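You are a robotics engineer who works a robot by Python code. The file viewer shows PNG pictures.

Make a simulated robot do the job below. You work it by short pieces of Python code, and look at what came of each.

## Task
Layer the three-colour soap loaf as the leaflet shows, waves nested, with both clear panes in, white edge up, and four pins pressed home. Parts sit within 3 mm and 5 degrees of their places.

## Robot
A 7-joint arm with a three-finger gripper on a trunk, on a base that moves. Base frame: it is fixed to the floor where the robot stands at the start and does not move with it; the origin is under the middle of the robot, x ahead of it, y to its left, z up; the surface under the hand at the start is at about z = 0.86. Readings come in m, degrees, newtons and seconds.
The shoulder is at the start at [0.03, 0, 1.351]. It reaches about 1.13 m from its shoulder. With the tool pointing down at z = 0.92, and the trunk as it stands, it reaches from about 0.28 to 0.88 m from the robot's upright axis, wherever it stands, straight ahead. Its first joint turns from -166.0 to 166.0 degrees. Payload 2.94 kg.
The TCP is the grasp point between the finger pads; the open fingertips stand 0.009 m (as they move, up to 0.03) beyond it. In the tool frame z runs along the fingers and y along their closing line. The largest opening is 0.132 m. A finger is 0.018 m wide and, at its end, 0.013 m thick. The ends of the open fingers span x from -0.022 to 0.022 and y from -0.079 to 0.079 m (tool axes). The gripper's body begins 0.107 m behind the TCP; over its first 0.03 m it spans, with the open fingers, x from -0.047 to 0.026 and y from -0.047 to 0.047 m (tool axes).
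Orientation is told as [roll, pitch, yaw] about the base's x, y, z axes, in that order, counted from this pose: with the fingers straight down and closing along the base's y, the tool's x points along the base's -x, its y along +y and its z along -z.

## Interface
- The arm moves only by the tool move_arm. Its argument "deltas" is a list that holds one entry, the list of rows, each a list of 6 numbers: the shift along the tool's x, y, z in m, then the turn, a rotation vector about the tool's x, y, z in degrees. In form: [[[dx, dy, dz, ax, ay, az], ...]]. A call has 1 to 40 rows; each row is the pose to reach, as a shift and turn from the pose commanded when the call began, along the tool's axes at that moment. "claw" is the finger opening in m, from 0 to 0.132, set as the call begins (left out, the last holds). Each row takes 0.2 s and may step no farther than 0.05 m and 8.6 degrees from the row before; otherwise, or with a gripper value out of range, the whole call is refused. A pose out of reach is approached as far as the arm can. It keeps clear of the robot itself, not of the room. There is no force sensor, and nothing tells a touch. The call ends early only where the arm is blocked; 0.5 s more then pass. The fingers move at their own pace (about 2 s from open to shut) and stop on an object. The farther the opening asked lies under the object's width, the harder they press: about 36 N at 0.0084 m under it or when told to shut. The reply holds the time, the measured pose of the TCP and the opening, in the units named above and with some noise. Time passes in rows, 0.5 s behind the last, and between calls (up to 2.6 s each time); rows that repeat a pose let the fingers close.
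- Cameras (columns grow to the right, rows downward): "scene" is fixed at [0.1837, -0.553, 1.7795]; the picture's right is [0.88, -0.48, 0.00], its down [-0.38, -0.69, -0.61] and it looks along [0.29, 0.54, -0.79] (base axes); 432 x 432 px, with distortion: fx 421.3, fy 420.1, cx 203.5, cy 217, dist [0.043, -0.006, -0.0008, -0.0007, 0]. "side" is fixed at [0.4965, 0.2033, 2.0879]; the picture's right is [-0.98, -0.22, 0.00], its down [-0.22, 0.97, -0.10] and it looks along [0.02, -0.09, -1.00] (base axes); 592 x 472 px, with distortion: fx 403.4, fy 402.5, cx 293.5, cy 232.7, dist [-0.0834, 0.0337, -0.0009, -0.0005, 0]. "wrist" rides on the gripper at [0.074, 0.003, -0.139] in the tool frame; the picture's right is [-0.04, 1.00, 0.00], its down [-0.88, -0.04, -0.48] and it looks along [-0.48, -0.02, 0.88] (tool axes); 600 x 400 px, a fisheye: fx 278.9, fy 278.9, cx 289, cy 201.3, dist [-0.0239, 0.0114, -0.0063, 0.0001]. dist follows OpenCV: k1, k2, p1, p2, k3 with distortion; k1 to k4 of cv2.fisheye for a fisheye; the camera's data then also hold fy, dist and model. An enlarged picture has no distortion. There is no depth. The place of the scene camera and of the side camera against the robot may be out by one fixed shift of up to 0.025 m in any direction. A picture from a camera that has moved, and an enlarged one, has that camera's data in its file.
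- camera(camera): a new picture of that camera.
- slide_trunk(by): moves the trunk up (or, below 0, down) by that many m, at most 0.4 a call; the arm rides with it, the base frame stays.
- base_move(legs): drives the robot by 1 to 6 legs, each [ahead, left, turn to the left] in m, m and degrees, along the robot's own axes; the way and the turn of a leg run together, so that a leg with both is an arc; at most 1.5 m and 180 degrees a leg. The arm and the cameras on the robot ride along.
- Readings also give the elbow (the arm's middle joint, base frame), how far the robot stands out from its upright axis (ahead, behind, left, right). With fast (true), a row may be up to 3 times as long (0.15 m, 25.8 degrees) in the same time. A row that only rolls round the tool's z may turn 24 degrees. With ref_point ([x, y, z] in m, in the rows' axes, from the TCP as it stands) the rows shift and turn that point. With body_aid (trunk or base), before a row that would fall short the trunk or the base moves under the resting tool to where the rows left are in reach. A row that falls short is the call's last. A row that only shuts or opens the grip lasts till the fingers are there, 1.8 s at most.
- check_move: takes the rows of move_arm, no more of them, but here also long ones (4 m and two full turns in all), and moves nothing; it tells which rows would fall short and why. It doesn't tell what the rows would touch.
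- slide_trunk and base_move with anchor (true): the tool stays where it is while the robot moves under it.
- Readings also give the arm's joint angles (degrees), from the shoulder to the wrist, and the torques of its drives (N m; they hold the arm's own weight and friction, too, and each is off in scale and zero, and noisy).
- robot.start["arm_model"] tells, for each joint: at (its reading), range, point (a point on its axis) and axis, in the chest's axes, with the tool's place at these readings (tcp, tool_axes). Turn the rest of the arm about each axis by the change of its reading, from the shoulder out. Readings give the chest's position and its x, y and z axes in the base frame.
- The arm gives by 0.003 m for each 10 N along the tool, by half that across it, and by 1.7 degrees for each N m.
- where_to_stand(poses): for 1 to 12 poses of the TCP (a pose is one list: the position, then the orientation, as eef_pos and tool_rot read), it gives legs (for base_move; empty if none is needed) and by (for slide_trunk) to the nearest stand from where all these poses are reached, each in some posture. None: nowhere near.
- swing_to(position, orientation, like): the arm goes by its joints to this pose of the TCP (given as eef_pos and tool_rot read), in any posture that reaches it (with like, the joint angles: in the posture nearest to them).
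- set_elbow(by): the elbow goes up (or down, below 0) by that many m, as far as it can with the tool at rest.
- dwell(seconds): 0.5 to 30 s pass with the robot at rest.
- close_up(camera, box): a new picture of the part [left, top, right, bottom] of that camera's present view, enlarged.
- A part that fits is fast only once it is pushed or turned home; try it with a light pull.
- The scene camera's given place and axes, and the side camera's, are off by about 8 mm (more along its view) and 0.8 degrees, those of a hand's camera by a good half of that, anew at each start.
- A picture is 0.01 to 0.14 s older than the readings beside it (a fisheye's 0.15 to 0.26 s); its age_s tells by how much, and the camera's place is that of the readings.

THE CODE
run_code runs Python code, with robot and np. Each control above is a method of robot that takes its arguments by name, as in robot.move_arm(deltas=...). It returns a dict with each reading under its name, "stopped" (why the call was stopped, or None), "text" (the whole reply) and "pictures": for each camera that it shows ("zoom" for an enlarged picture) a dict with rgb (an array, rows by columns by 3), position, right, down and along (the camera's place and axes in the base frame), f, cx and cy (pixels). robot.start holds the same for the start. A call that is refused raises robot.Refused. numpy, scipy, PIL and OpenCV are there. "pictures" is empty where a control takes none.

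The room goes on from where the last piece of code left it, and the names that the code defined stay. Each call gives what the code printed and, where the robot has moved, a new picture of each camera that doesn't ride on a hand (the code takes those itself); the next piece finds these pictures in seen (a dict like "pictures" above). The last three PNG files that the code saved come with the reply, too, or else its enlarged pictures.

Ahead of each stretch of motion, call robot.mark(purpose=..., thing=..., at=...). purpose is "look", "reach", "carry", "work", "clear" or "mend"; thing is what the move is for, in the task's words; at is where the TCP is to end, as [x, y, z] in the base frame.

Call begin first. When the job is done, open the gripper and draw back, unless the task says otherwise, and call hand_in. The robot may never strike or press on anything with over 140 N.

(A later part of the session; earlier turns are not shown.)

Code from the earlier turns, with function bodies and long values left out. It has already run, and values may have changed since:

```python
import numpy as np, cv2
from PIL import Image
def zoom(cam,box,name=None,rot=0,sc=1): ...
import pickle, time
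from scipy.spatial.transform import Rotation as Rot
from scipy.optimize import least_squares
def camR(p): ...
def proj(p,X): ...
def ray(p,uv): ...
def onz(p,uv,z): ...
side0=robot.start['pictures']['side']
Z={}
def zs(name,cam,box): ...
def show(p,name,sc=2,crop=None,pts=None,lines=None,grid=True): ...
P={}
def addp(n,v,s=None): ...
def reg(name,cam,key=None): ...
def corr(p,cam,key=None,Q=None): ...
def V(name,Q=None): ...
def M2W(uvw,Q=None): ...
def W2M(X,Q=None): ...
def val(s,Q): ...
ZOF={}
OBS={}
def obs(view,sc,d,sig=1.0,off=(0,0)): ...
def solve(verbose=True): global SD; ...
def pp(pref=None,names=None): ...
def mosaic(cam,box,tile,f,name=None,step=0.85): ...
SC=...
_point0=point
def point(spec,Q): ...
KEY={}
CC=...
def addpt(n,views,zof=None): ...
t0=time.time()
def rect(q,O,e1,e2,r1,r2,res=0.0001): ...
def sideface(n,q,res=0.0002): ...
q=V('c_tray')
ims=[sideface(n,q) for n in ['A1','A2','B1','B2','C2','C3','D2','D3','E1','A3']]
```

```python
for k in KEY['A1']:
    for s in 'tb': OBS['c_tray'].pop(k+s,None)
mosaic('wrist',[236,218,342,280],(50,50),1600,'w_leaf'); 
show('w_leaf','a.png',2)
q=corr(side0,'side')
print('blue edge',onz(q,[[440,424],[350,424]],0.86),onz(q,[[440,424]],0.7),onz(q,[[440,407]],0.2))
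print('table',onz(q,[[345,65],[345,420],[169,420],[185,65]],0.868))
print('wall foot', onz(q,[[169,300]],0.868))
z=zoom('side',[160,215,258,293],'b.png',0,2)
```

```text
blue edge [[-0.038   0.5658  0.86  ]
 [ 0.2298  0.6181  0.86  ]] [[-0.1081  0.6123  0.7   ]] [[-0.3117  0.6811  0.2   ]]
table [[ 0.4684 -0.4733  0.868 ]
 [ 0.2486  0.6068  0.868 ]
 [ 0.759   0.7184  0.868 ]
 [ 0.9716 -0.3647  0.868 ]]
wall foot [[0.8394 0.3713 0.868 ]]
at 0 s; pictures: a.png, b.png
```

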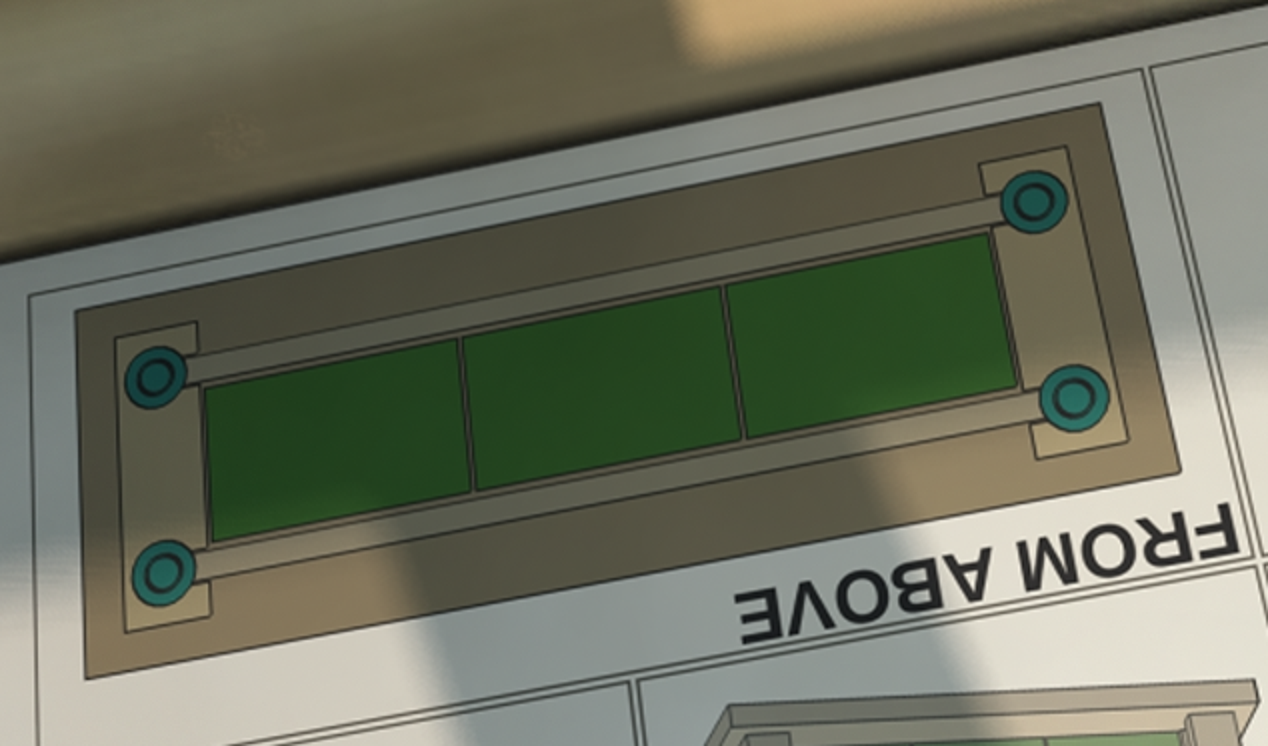

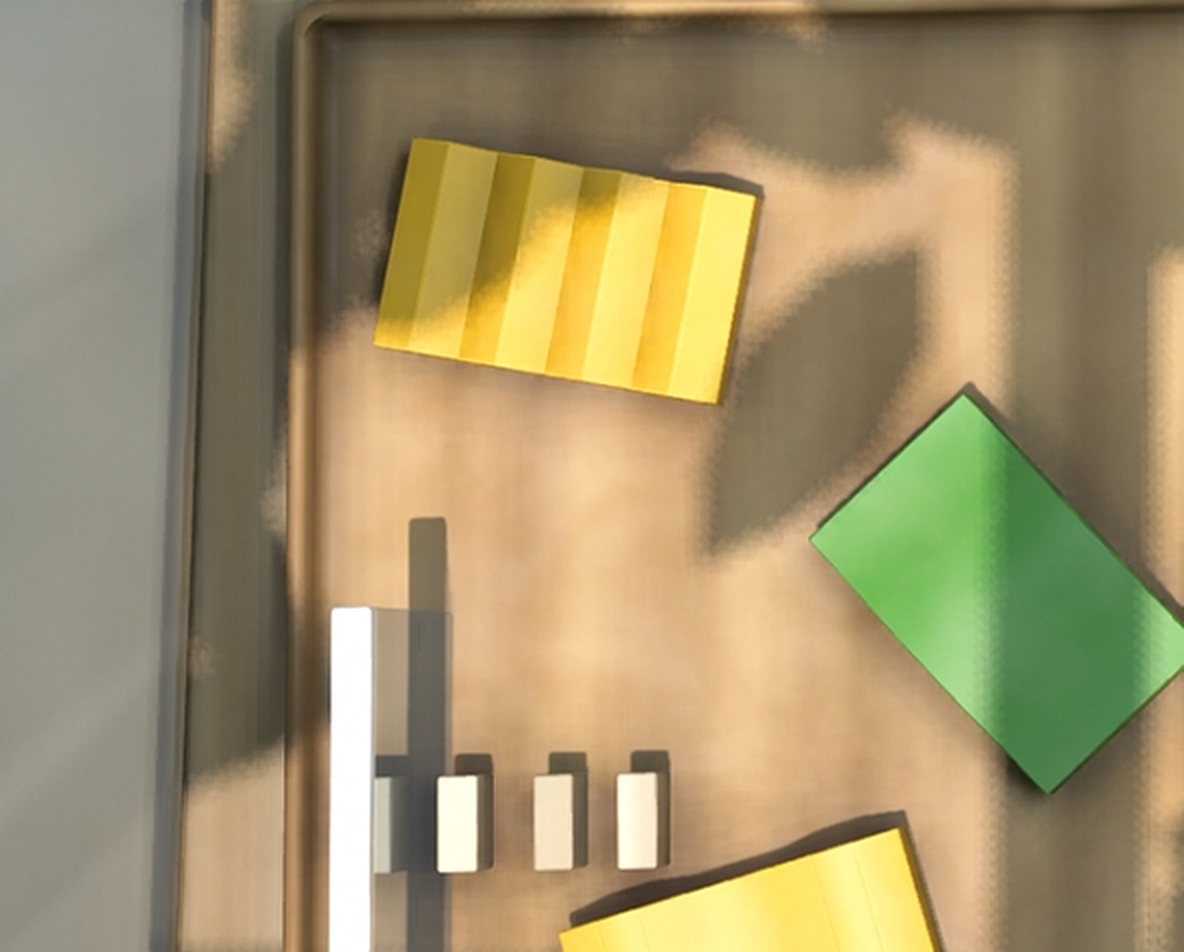

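```python
src=(np.float32([[75.5,310.5],[1101,102.5],[1181.5,472],[85.5,679.5]])+.5)/2-.5
Lp,Wp=P['Lp'],P['Wp']; s=4000
dst=np.float32([[-Lp,-Wp],[Lp,-Wp],[Lp,Wp],[-Lp,Wp]])*s+np.float32([740,290])
Hm=cv2.getPerspectiveTransform(src,dst); im=cv2.warpPerspective(Z['w_leaf']['rgb'],Hm,(1480,580),flags=cv2.INTER_CUBIC)
Image.fromarray(im).save('a.png')
from scipy.signal import find_peaks
g=im.astype(float).mean(2)
row=g[250:330].mean(0); pk,_=find_peaks(-row,prominence=2); print((pk-740)/s*1000)
col=g[:,650:830].mean(1); pk,_=find_peaks(-col,prominence=2); print((pk-290)/s*1000)
# pane thickness from side mosaic
q=V('s_tray'); print(np.linalg.norm(np.diff(onz(q,[(902,147),(921,147)],P['pz']),axis=0)), np.linalg.norm(np.diff(onz(q,[(79,346),(100,346)],P['pz']),axis=0)))
print([np.hypot(P[a+'0_x']-P[a+'1_x'],P[a+'0_y']-P[a+'1_y']) for a in 'NF'])
z=zoom('wrist',[455,85,505,135],'b.png',0,2)
```

```text
[-176.5  -173.25 -163.25 -160.5  -134.   -132.5  -125.25  -45.75  -43.75   43.     45.     60.25  131.75  133.5   136.    162.75  166.    176.  ]
[-66.25 -63.5  -61.   -38.5  -36.   -29.25 -26.25 -24.    26.25  29.    31.5   38.5   40.75  63.25]
0.008956164702576727 0.009771929446029263
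[np.float64(0.2829018022324269), np.float64(0.2815829448262794)]
at 0 s; pictures: a.png, b.png
```

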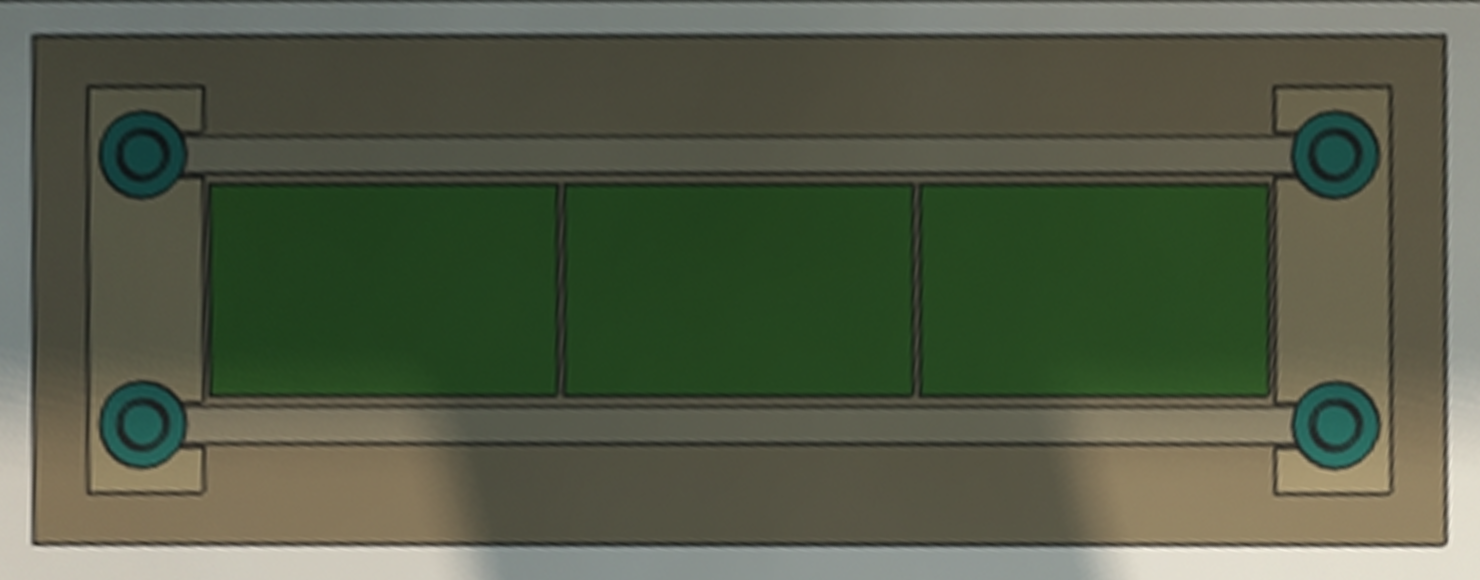

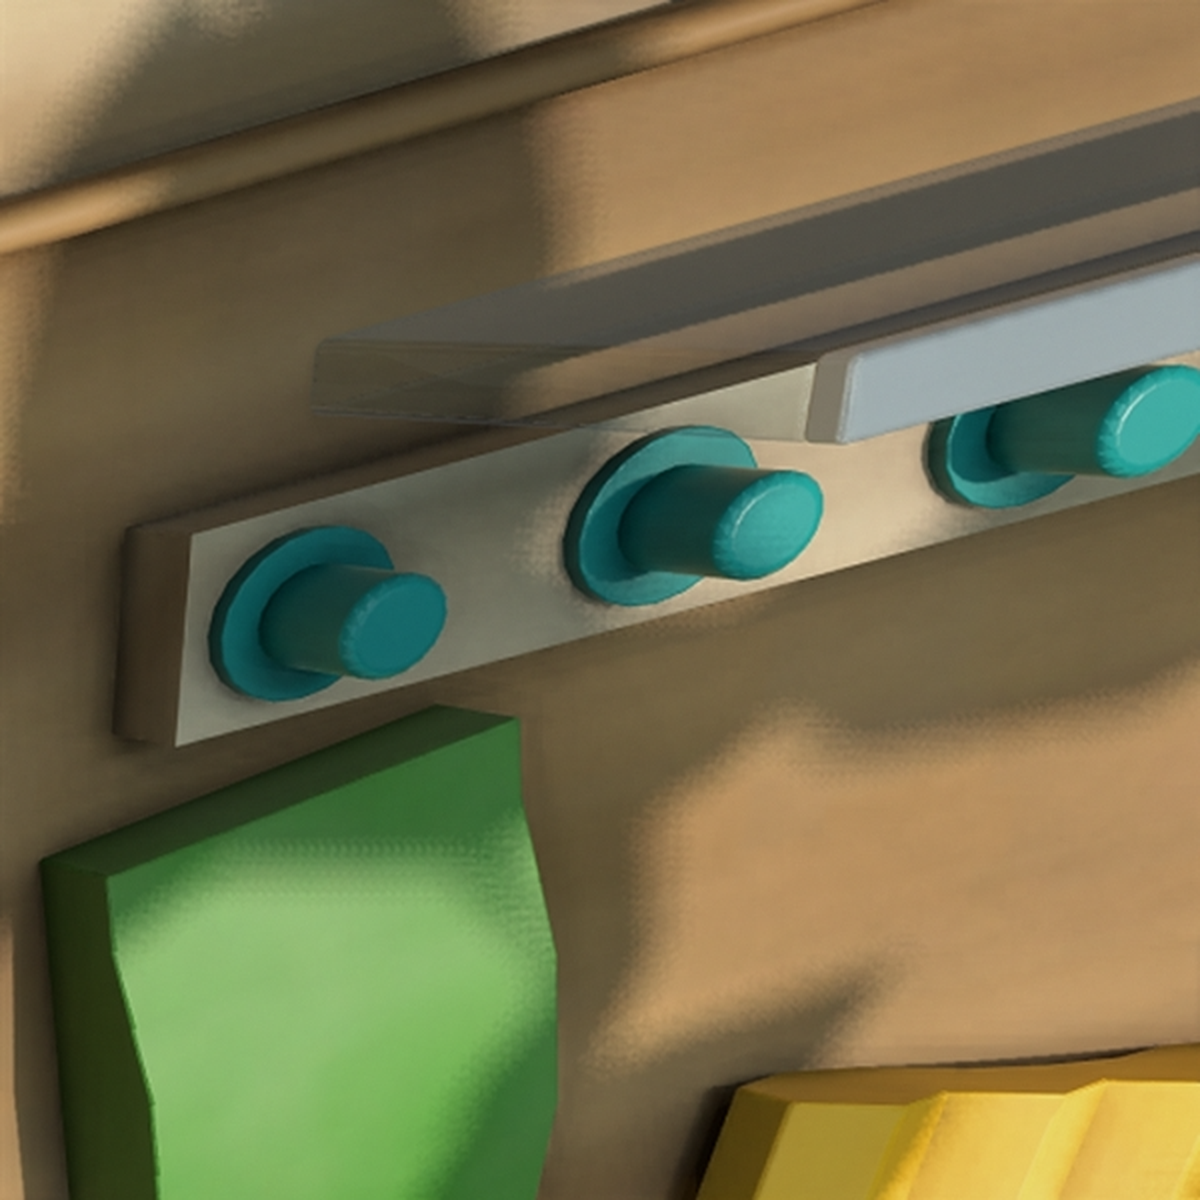

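```python
R0=np.diag([-1.,1,-1])
def RT(rpy): return Rot.from_euler('xyz',rpy,degrees=True).as_matrix()@R0
def RPY(R): return Rot.from_matrix(R@R0.T).as_euler('xyz',degrees=True)
POSE={'k0':(np.array(robot.start['eef_pos']),RT(robot.start['tool_rot']),robot.start['finger_gap'])}
w=robot.start['pictures']['wrist']; p,R,_=POSE['k0']
print('cam in tool',R.T@(w['position']-p),R.T@camR(w))
zs('w0_pins','wrist',[455,85,505,135]); reg('w0_pins','wrist','k0')
zs('w0_f2','wrist',[385,155,465,255]); zs('w0_f1','wrist',[135,180,205,250]); reg('w0_f2','wrist','k0');reg('w0_f1','wrist','k0')
def T2W(k,X): p,R,_=POSE[k]; return p+np.atleast_2d(X)@R.T
tip2=[[x,.066,.009] for x in(.022,.004,-.004,-.022)]; tip1=[[x,-.066,.009] for x in(.009,-.009)]
show('w0_f2','a.png',1.6,pts=proj(V('w0_f2'),T2W('k0',tip2))); show('w0_f1','b.png',1.6,pts=proj(V('w0_f1'),T2W('k0',tip1)))
show('c_mL','c.png',2.5,pts=proj(V('c_mL'),T2W('k0',tip2)))
```

```text
cam in tool [ 0.0734  0.0022 -0.1392] [[-0.0417 -0.8785 -0.4759]
 [ 0.9992 -0.0375 -0.0184]
 [-0.0017 -0.4763  0.8793]]
at 0 s; pictures: a.png, b.png, c.png
```

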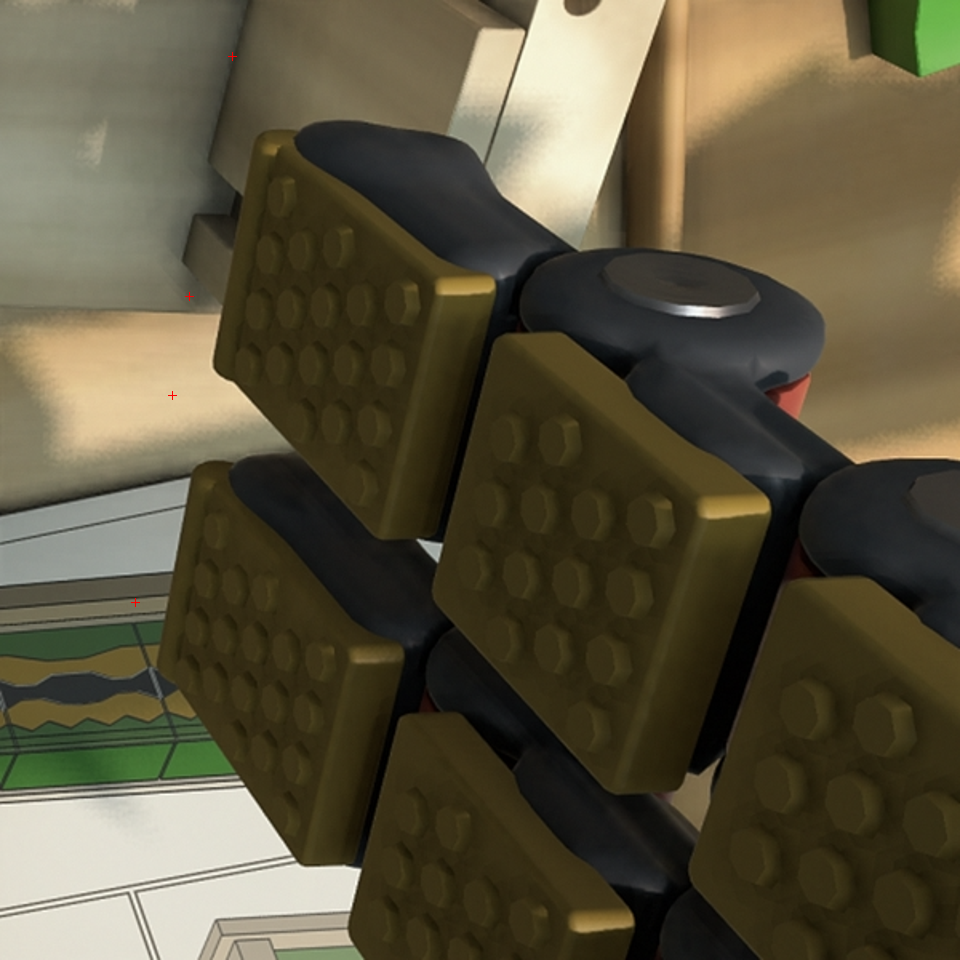

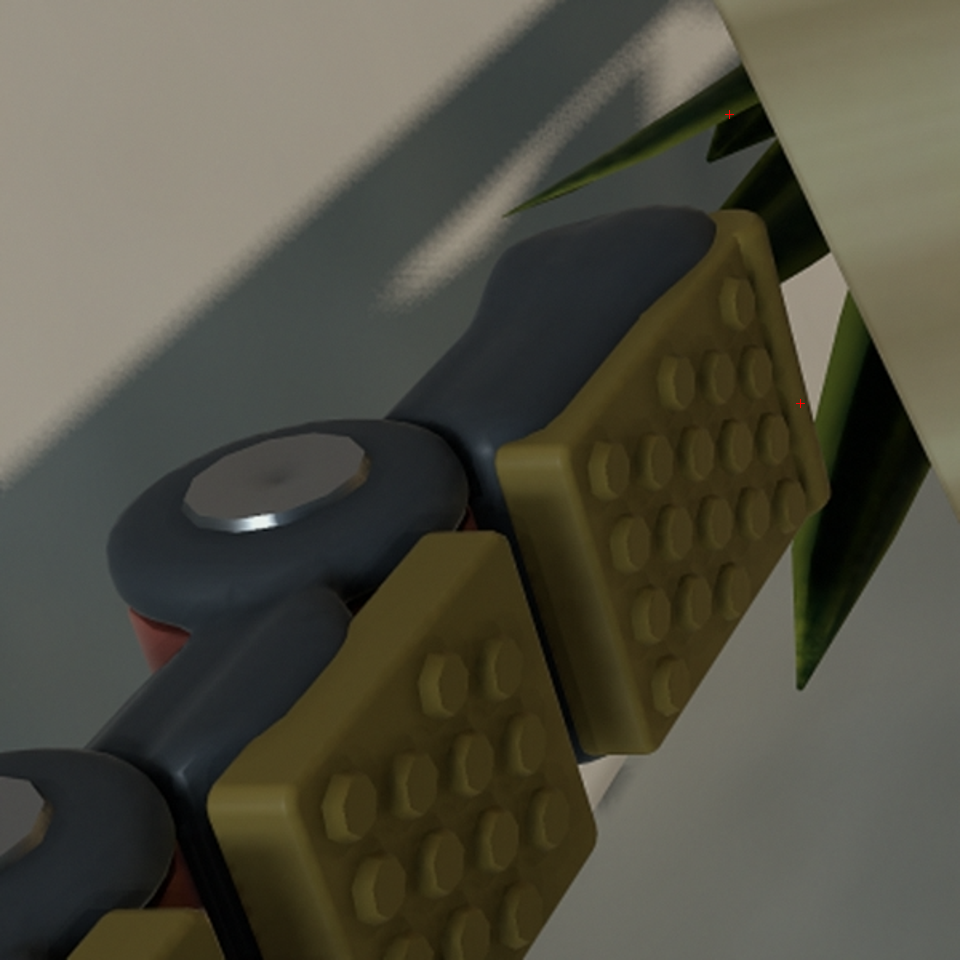

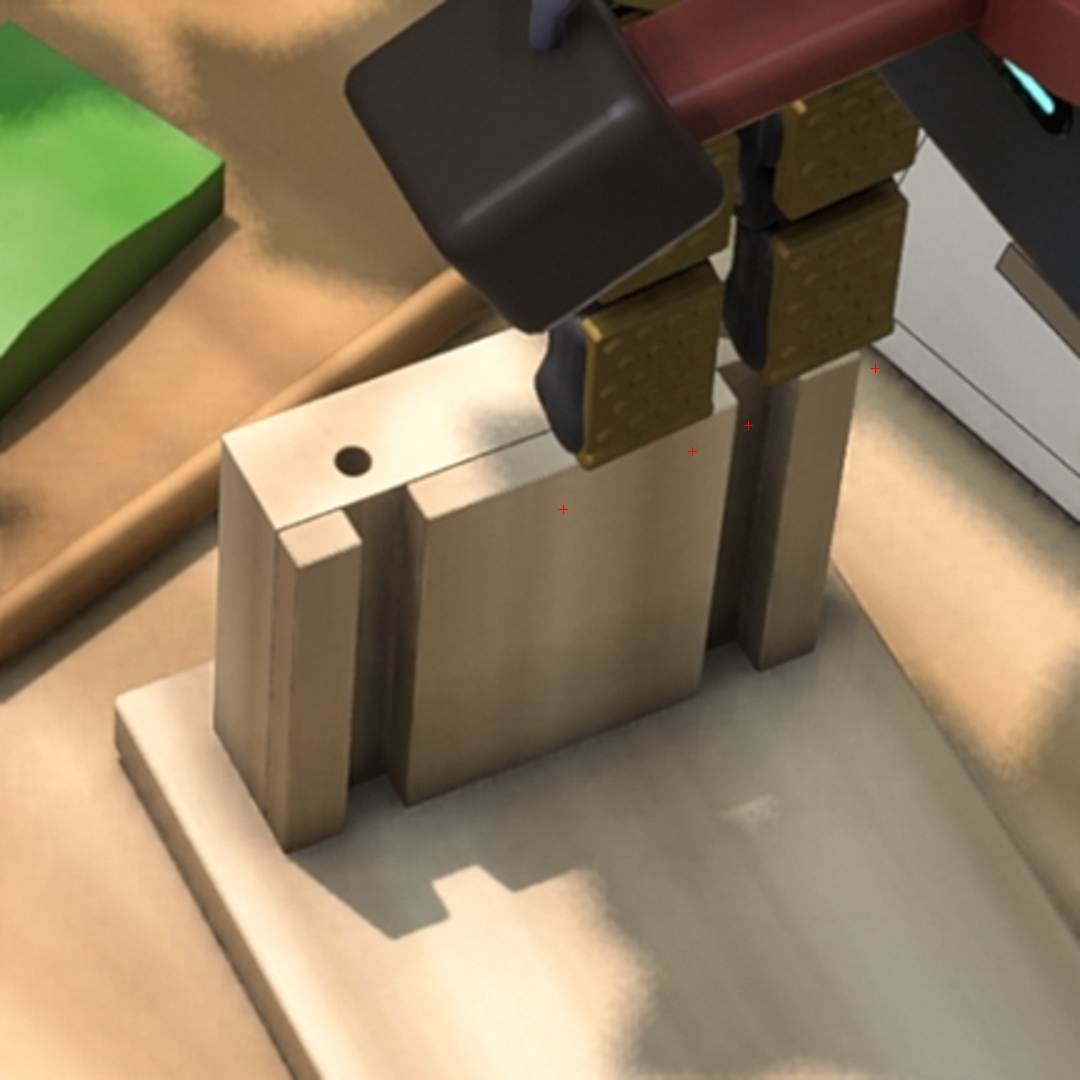

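```python
LOG=[]
def rd(r,key=None):
    global cur
    cur=r; LOG.append({k:v for k,v in r.items() if k not in('pictures','text')})
    print('t',r['t'],'pos',r['eef_pos'],'rot',r['tool_rot'],'gap',r['finger_gap'],'stop',r['stopped'],'j',r['joint angles'])
    if key: POSE[key]=(np.array(r['eef_pos']),RT(r['tool_rot']),r['finger_gap'])
robot.mark(purpose='reach',thing='green bottom slab',at=[0.535,0.453,0.90])
r=robot.base_move(legs=[[0,0.16,0]]); rd(r,'k1'); print(r['text'])
w=robot.camera(camera='wrist')['pictures']['wrist']; p,R,_=POSE['k1']; W1=w
print('cam in tool',R.T@(w['position']-p),R.T@camR(w))
show(w,'a.png',2)
```

```text
t 2.0 pos [0.4769, -0.0875, 1.1929] rot [0.0, 0.1, -0.1] gap 0.1319 stop None j [28.9, 8.7, 24.9, 103.1, 0.1, 43.2, -29.0]
t: 2.0
eef_pos: [0.4769, -0.0875, 1.1929]
tool_rot: [0.0, 0.1, -0.1]
finger_gap: 0.1319
joint angles: [28.9, 8.7, 24.9, 103.1, 0.1, 43.2, -29.0]
joint torques: [0.5, -29.93, -22.81, -12.12, -0.01, -0.14, -0.01]
elbow: [0.1965, 0.0652, 1.737]
trunk travel left (down, up): [-0.415, 0.125]
robot x, y, heading: [-0.0022, 0.1524, -0.1]
stands out: [0.543, 0.27, 0.272, 0.333]
chest position: [0.0059, 0.1586, 1.3499]
chest axes: [[1.0, -0.0027, -0.0037], [0.0027, 1.0, 0.0003], [0.0037, -0.0003, 1.0]]
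cam in tool [ 0.0739  0.0007 -0.1395] [[-0.0454 -0.8788 -0.4749]
 [ 0.9989 -0.0407 -0.0202]
 [-0.0015 -0.4753  0.8798]]
at 2 s; pictures: scene, side, a.png
```

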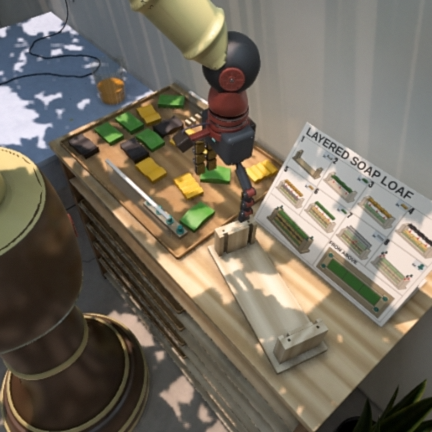

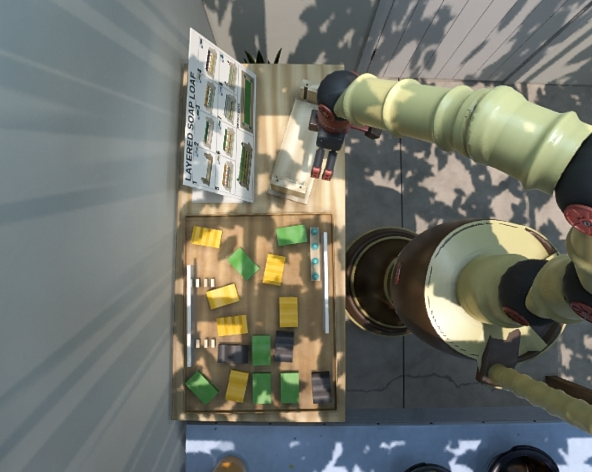

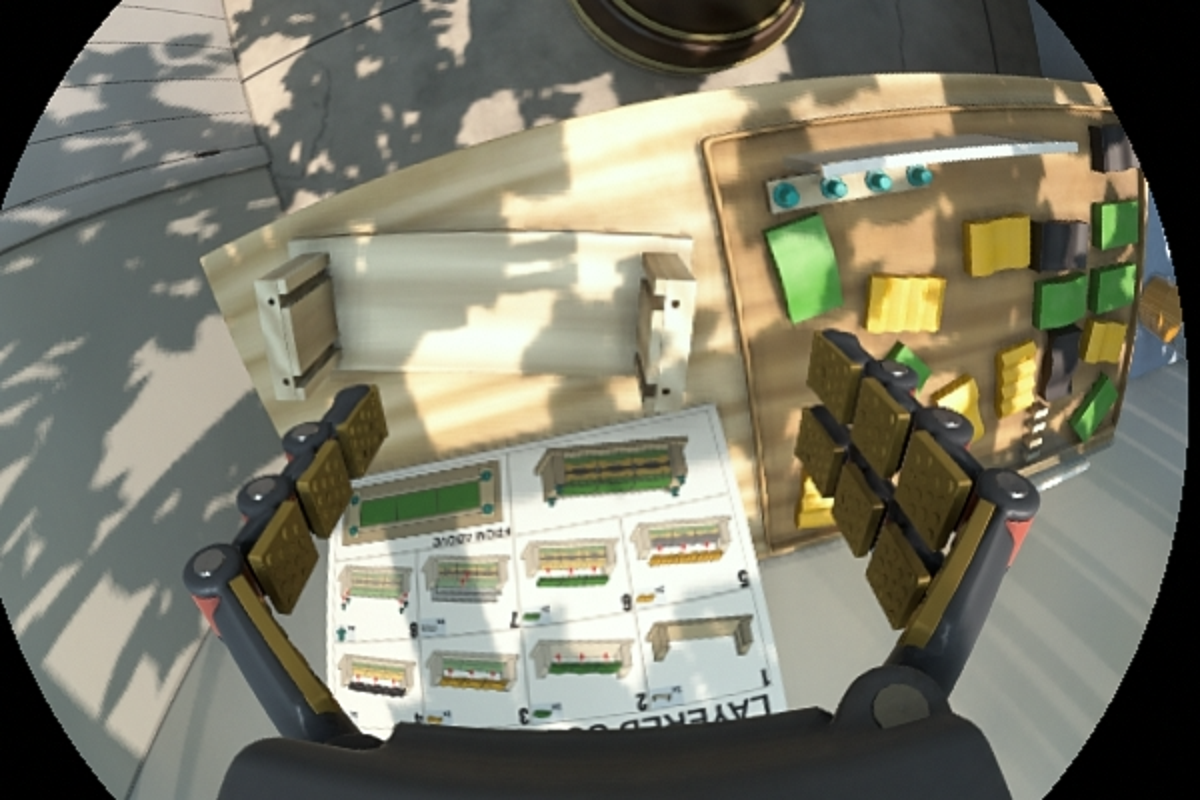

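```python
def wbox(X,m=6,w=None,minsz=50):
    w=w or robot.camera(camera='wrist')['pictures']['wrist']
    uv=proj(corr(w,'wrist'),X); lo=uv.min(0)-m; hi=uv.max(0)+m; c=(lo+hi)/2; h=np.maximum((hi-lo)/2,minsz/2)
    return [int(max(0,c[0]-h[0])),int(max(0,c[1]-h[1])),int(min(600,c[0]+h[0])),int(min(400,c[1]+h[1]))]
def wall_pts(s,top=False): return M2W([[s*u,v,w] for u in(P['Lin'],P['Lo']) for v in(-P['Wo'],P['Wo']) for w in((P['H'],) if top else (0,P['H']))])
def findhole(q,X,rad=0.0032,tol=0.004):
    # rectify on the wall-top plane and locate the dark disc
    res=0.00005; hw=rad+tol+0.001
    im=rect(q,X,[1,0,0],[0,1,0],(-hw,hw),(-hw,hw),res).astype(np.float32).mean(2); im=np.log(im+8)
    r=rad/res; n=int(r*1.35); yy,xx=np.mgrid[-n:n+1,-n:n+1]; d=np.hypot(xx,yy)
    k=((d>r*1.05)&(d<r*1.3))/((d>r*1.05)&(d<r*1.3)).sum()-((d<r*.9)&(d>r*.6))/((d<r*.9)&(d>r*.6)).sum()
    c=cv2.matchTemplate(im,k.astype(np.float32),cv2.TM_CCORR); _,mx,_,loc=cv2.minMaxLoc(c); c0=np.array(loc,float)+n
    for it in range(2):
        th=np.linspace(0,2*np.pi,72,endpoint=False); rr=np.arange(r*.7,r*1.3,.5)
        g=cv2.remap(cv2.GaussianBlur(np.exp(im),(0,0),1.5),(c0[0]+np.outer(np.cos(th),rr)).astype(np.float32),(c0[1]+np.outer(np.sin(th),rr)).astype(np.float32),cv2.INTER_CUBIC)
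        re=rr[np.argmax(np.gradient(g,axis=1),1)]; pts=c0+np.c_[np.cos(th),np.sin(th)]*re[:,None]
        s=least_squares(lambda x:np.hypot(*(pts-x[:2]).T)-x[2],[*c0,r],loss='cauchy',f_scale=1.5); c0=s.x[:2]
    Y=np.array(X)+[-hw+c0[0]*res,hw-c0[1]*res,0]
    return proj(q,Y)[0],Y,mx,s.x[2]*res
HOLES=['Lh,Wh,H','Lh,-Wh,H','-Lh,Wh,H','-Lh,-Wh,H']
def inview(q,X,m=8):
    uv=proj(q,X); h,w=q['rgb'].shape[:2]; return bool(((uv>m)&(uv<np.array([w,h])-m)).all() and ((np.atleast_2d(X)-q['position'])@q['along']>0).all())
def autoholes(v,which=HOLES,tol=0.004,sig=0.3,thr=.35):
    q=V(v)
    for h in which:
        X=point(h,P)
        if not inview(q,X,15): continue
        uv,Y,mx,r=findhole(q,X,tol=tol)
        ok=mx>thr and abs(r-.0031)<.0004
        print(v,h,'d',np.round((Y-X)[:2]*1000,2),'score %.2f r %.2f'%(mx,r*1000),'' if ok else 'REJ')
        if ok: OBS.setdefault(v,{})[h]=(uv,sig)
zs('w1_mL','wrist',wbox(wall_pts(1),8,W1)); zs('w1_mR','wrist',wbox(wall_pts(-1),8,W1))
zs('s1_mR','side',[270,60,368,138]); reg('s1_mR','side'); zs('c1_mL','scene',[200,200,272,272]); reg('c1_mL','scene')
for v in('w1_mL','w1_mR'): reg(v,'wrist','k1')
for v in ['s_mL','c_mR','w_mR','c1_mL','w1_mL','w1_mR']: autoholes(v)
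autoholes('s_mR',['-Lh,Wh,H']); autoholes('s1_mR',['-Lh,Wh,H']); autoholes('w_mL',['Lh,-Wh,H']); autoholes('c_mL',['Lh,-Wh,H'])
mosaic('wrist',[372,62,572,180],(60,60),1300,'w1_tray'); reg('w1_tray','wrist','k1')
print(Z['w1_tray']['rgb'].shape)
show('w1_mL','a.png',1.6); show('w1_mR','b.png',1.6)
```

```text
s_mL Lh,Wh,H d [ 0.18 -0.09] score 1.03 r 3.06 
s_mL Lh,-Wh,H d [0.24 0.05] score 0.93 r 3.07 
c_mR -Lh,Wh,H d [0.02 0.16] score 1.13 r 3.03 
c_mR -Lh,-Wh,H d [0.04 0.16] score 1.27 r 3.03 
w_mR -Lh,Wh,H d [ 0.12 -0.12] score 1.05 r 3.05 
w_mR -Lh,-Wh,H d [ 0.12 -0.12] score 1.20 r 3.04 
c1_mL Lh,Wh,H d [-0.09  0.13] score 0.97 r 2.97 
c1_mL Lh,-Wh,H d [-0.15  0.23] score 1.26 r 3.02 
w1_mL Lh,Wh,H d [ 0.53 -0.15] score 0.84 r 3.07 
w1_mL Lh,-Wh,H d [0.51 0.11] score 0.97 r 3.06 
w1_mR -Lh,Wh,H d [-0.12 -0.64] score 1.18 r 3.06 
w1_mR -Lh,-Wh,H d [-0.23 -0.53] score 1.32 r 3.07 
s_mR -Lh,Wh,H d [-0.04  0.07] score 1.36 r 3.04 
s1_mR -Lh,Wh,H d [-0.03  0.05] score 1.41 r 3.03 
w_mL Lh,-Wh,H d [0.1  0.03] score 1.22 r 3.06 
c_mL Lh,-Wh,H d [-0.15  0.22] score 1.25 r 3.03 
(1222, 2290, 3)
at 2 s; pictures: a.png, b.png
```

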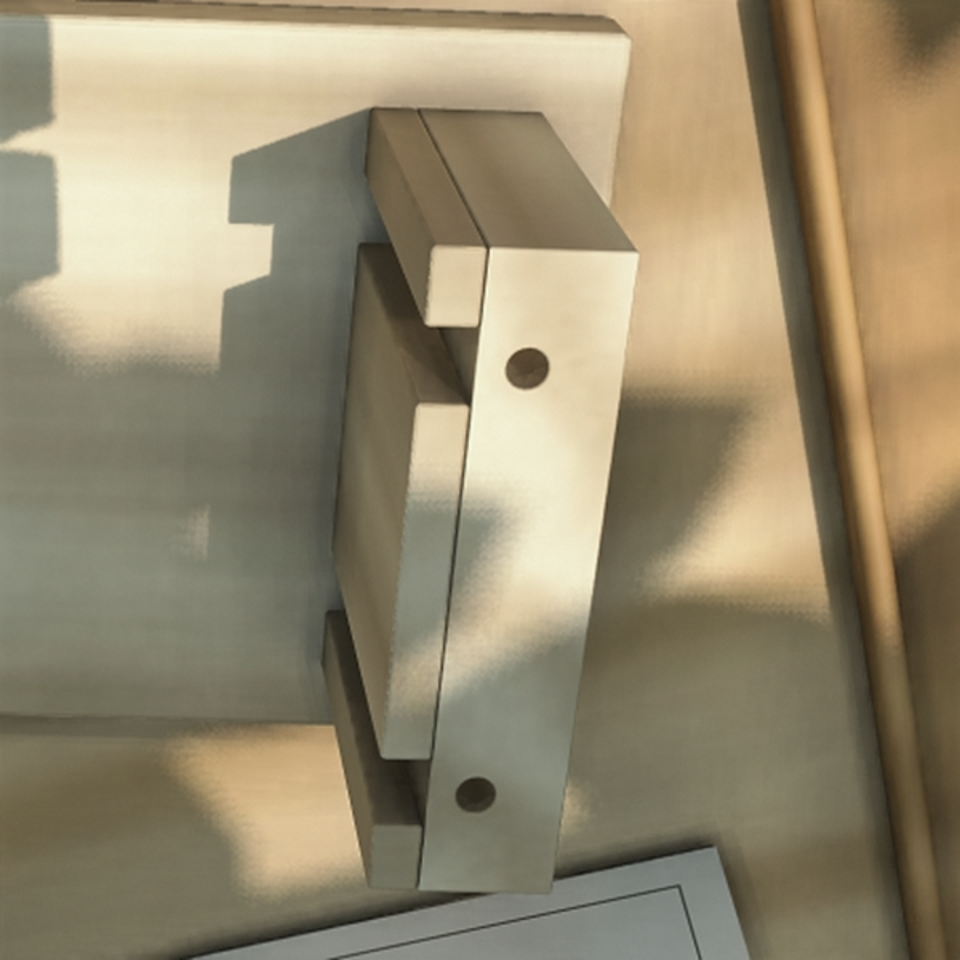

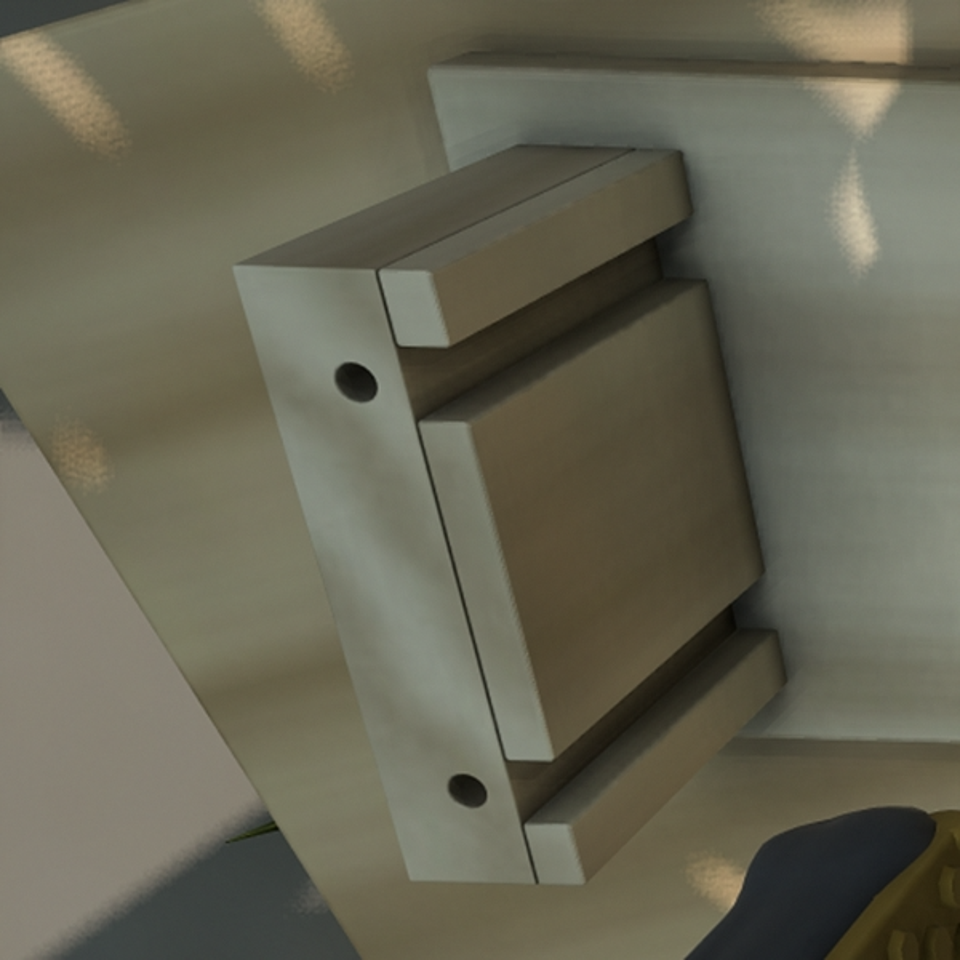

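```python
obs('w1_mL',1.6,{'Lo,-Wo,H':(638,252),'Lo,Wo,H':(552,890),'Lb,-Wo,H':(489,248),'Lb,Wo,H':(418,887),'Lin,-Wo,H':(430,245),'Lin,-Ws2,H':(424,326),'Lin,-Ws1,H':(415,403),'Lin,Ws1,H':(381,757),'Lin,Ws2,H':(373,824),'Lin,Wo,H':(367,886),'Lin,-Wo,0':(370,107),'Lin,-Ws1,0':(359,243),'Lo,-Wo,0':(542,113),'Lin,Ws2,0':(327,611)})
obs('w1_mR',1.6,{'-Lo,-Wo,H':(232,265),'-Lo,Wo,H':(410,880),'-Lb,-Wo,H':(377,269),'-Lb,Wo,H':(537,883),'-Lin,-Wo,H':(432,270),'-Lin,-Ws2,H':(450,347),'-Lin,-Ws1,H':(469,421),'-Lin,Ws1,H':(554,760),'-Lin,Ws2,H':(570,824),'-Lin,Wo,H':(585,884),'-Lin,-Wo,0':(681,150),'-Lin,-Ws2,0':(693,215),'-Lin,-Ws1,0':(706,280),'-Lin,Ws1,0':(765,572),'-Lin,Ws2,0':(777,630),'-Lo,-Wo,0':(519,144)})
# nominal mount (given): estimated from text + readings
MT=np.array([0.0738,0.0026,-0.1392]); MR=np.array([[-0.0428,-0.8786,-0.4755],[0.9991,-0.0385,-0.0190],[-0.0016,-0.4759,0.8795]]); U,_,Vt=np.linalg.svd(MR); MR=U@Vt
def toolpose(p):
    Rc=camR(p); U,_,Vt=np.linalg.svd(Rc); R=U@Vt@MR.T; return p['position']-R@MT,R
TP={'k0':toolpose(Z['w_mR']),'k1':toolpose(Z['w1_mR'])}
for n,v,s in(('fy0',.066,.0005),('fz0',.009,.001),('fx1',.022,.0005),('fx2',.004,.0005),('fx3',.009,.0005)): addp(n,v,s)
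_point1=point
def point(spec,Q):
    if spec[0]=='#':
        k,c=spec[1:].split(':'); p,R=TP[k]; return p+R@np.array([val(s,Q) for s in c.split(',')])
    return _point1(spec,Q)
reg('w0_f2','wrist');reg('w0_f1','wrist')
obs('w0_f2',1.6,{'#k0:fx1,fy0,fz0':(254,133),'#k0:fx2,fy0,fz0':(212,372),'#k0:-fx2,fy0,fz0':(192,465),'#k0:-fx1,fy0,fz0':(157,672)},4)
obs('w0_f1',1.6,{'#k0:fx3,-fy0,fz0':(764,212),'#k0:-fx3,-fy0,fz0':(831,500)},4)
obs('c_mL',2.5,{'#k0:fx1,fy0,fz0':(587,472),'#k0:fx2,fy0,fz0':(714,415),'#k0:-fx2,fy0,fz0':(767,388),'#k0:-fx1,fy0,fz0':(893,334)},2)
solve(); pp(('wrist','m','L','W','H','f','k','t','s','p'))
q=V('w1_tray')
allp=[point(k+'t',P) for n in KEY for k in KEY[n]]+[point(n,P) for n in('K1','K2','K3','K4','N0','N1','Hb0','Hb1','Hb2')]
show('w1_tray','a.png',1,(0,0,1200,1222),pts=proj(q,allp)); show('w1_tray','b.png',1,(1090,0,2290,1222),pts=proj(q,allp))
```

```text
s_mL 16 rms 0.40 {}
s_mR 9 rms 0.69 {}
c_mR 18 rms 0.90 {'-Lp,Wp,0': [2.0, -2.0], '-Lp,-Wp,-Tp': [-3.0, -0.8]}
c_mL 18 rms 0.63 {}
w_mR 17 rms 0.46 {}
w_mL 13 rms 0.86 {'Lp,-Wp,0': [2.7, 2.0]}
s_tray 71 rms 0.66 {'@C3:-1:-1:t': [0.5, 2.6]}
c_tray 50 rms 1.16 {'@E2:-1:1:t': [-0.7, 2.6], '@C1:-1:-1:t': [1.0, -2.5], '@C3:1:1:t': [-0.6, 3.3], '@B2:-1:1:t': [-0.6, 4.0], '@B1:1:-1:t': [-0.5, -2.9]}
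c1_mL 2 rms 0.13 {}
w1_mL 16 rms 0.71 {}
w1_mR 18 rms 0.60 {}
s1_mR 1 rms 0.06 {}
w0_f2 4 rms 0.95 {}
w0_f1 2 rms 0.94 {}
side_tx 0.2±2.5; side_rx 0.5±1.1; side_ty 4.9±1.7; side_ry 6.9±1.9; side_tz -0.2±3.2; side_rz 6.2±2.3; scene_tx -0.9±1.4; scene_rx 13.2±0.9; scene_ty -14.1±1.1; scene_ry -5.8±1.6; scene_tz 3.5±2.7; scene_rz -1.9±1.9; wrist_tx -4.2±0.4; wrist_rx -1.0±1.3; wrist_ty -6.2±0.5; wrist_ry -2.8±1.6; wrist_tz 0.2±1.4; wrist_rz -4.0±2.0; mx 541.8±0.7; my -181.8±0.3; mz 882.3±2.0; ma -74.6±2.3; Lin 134.8±0.5; Lb 142.6±0.5; Lo 163.6±0.6; Wo 51.0±0.2; Ws1 28.2±0.1; Ws2 39.8±0.2; H 84.1±0.4; Lh 150.0±0.5; Wh 34.0±0.1; Lp 177.0±0.6; Wp 63.7±0.3; k0_tx 0.1±0.3; k0_rx -0.3±1.2; k0_ty -0.1±0.3; k0_ry -0.3±1.2; k0_tz 0.2±0.3; k0_rz -1.2±1.1; sL 87.4±0.4; sW 52.5±0.2; tz 871.4±2.2; pz 951.2±2.0; kz 901.5±2.1; Hb0_x 442.2±0.9; Hb0_y 60.4±1.0; Hb1_x 467.5±0.9; Hb1_y 66.3±1.1; Hb2_x 404.7±1.1; Hb2_y 216.5±1.6; k1_tx 0.1±0.3; k1_rx 0.2±1.2; k1_ty 0.0±0.4; k1_ry 0.1±1.2; k1_tz -0.2±0.3; k1_rz 1.2±1.1; fy0 65.9±0.5; fz0 8.9±1.0; fx1 21.9±0.3; fx2 3.9±0.2; fx3 9.1±0.2
at 2 s; pictures: a.png, b.png
```

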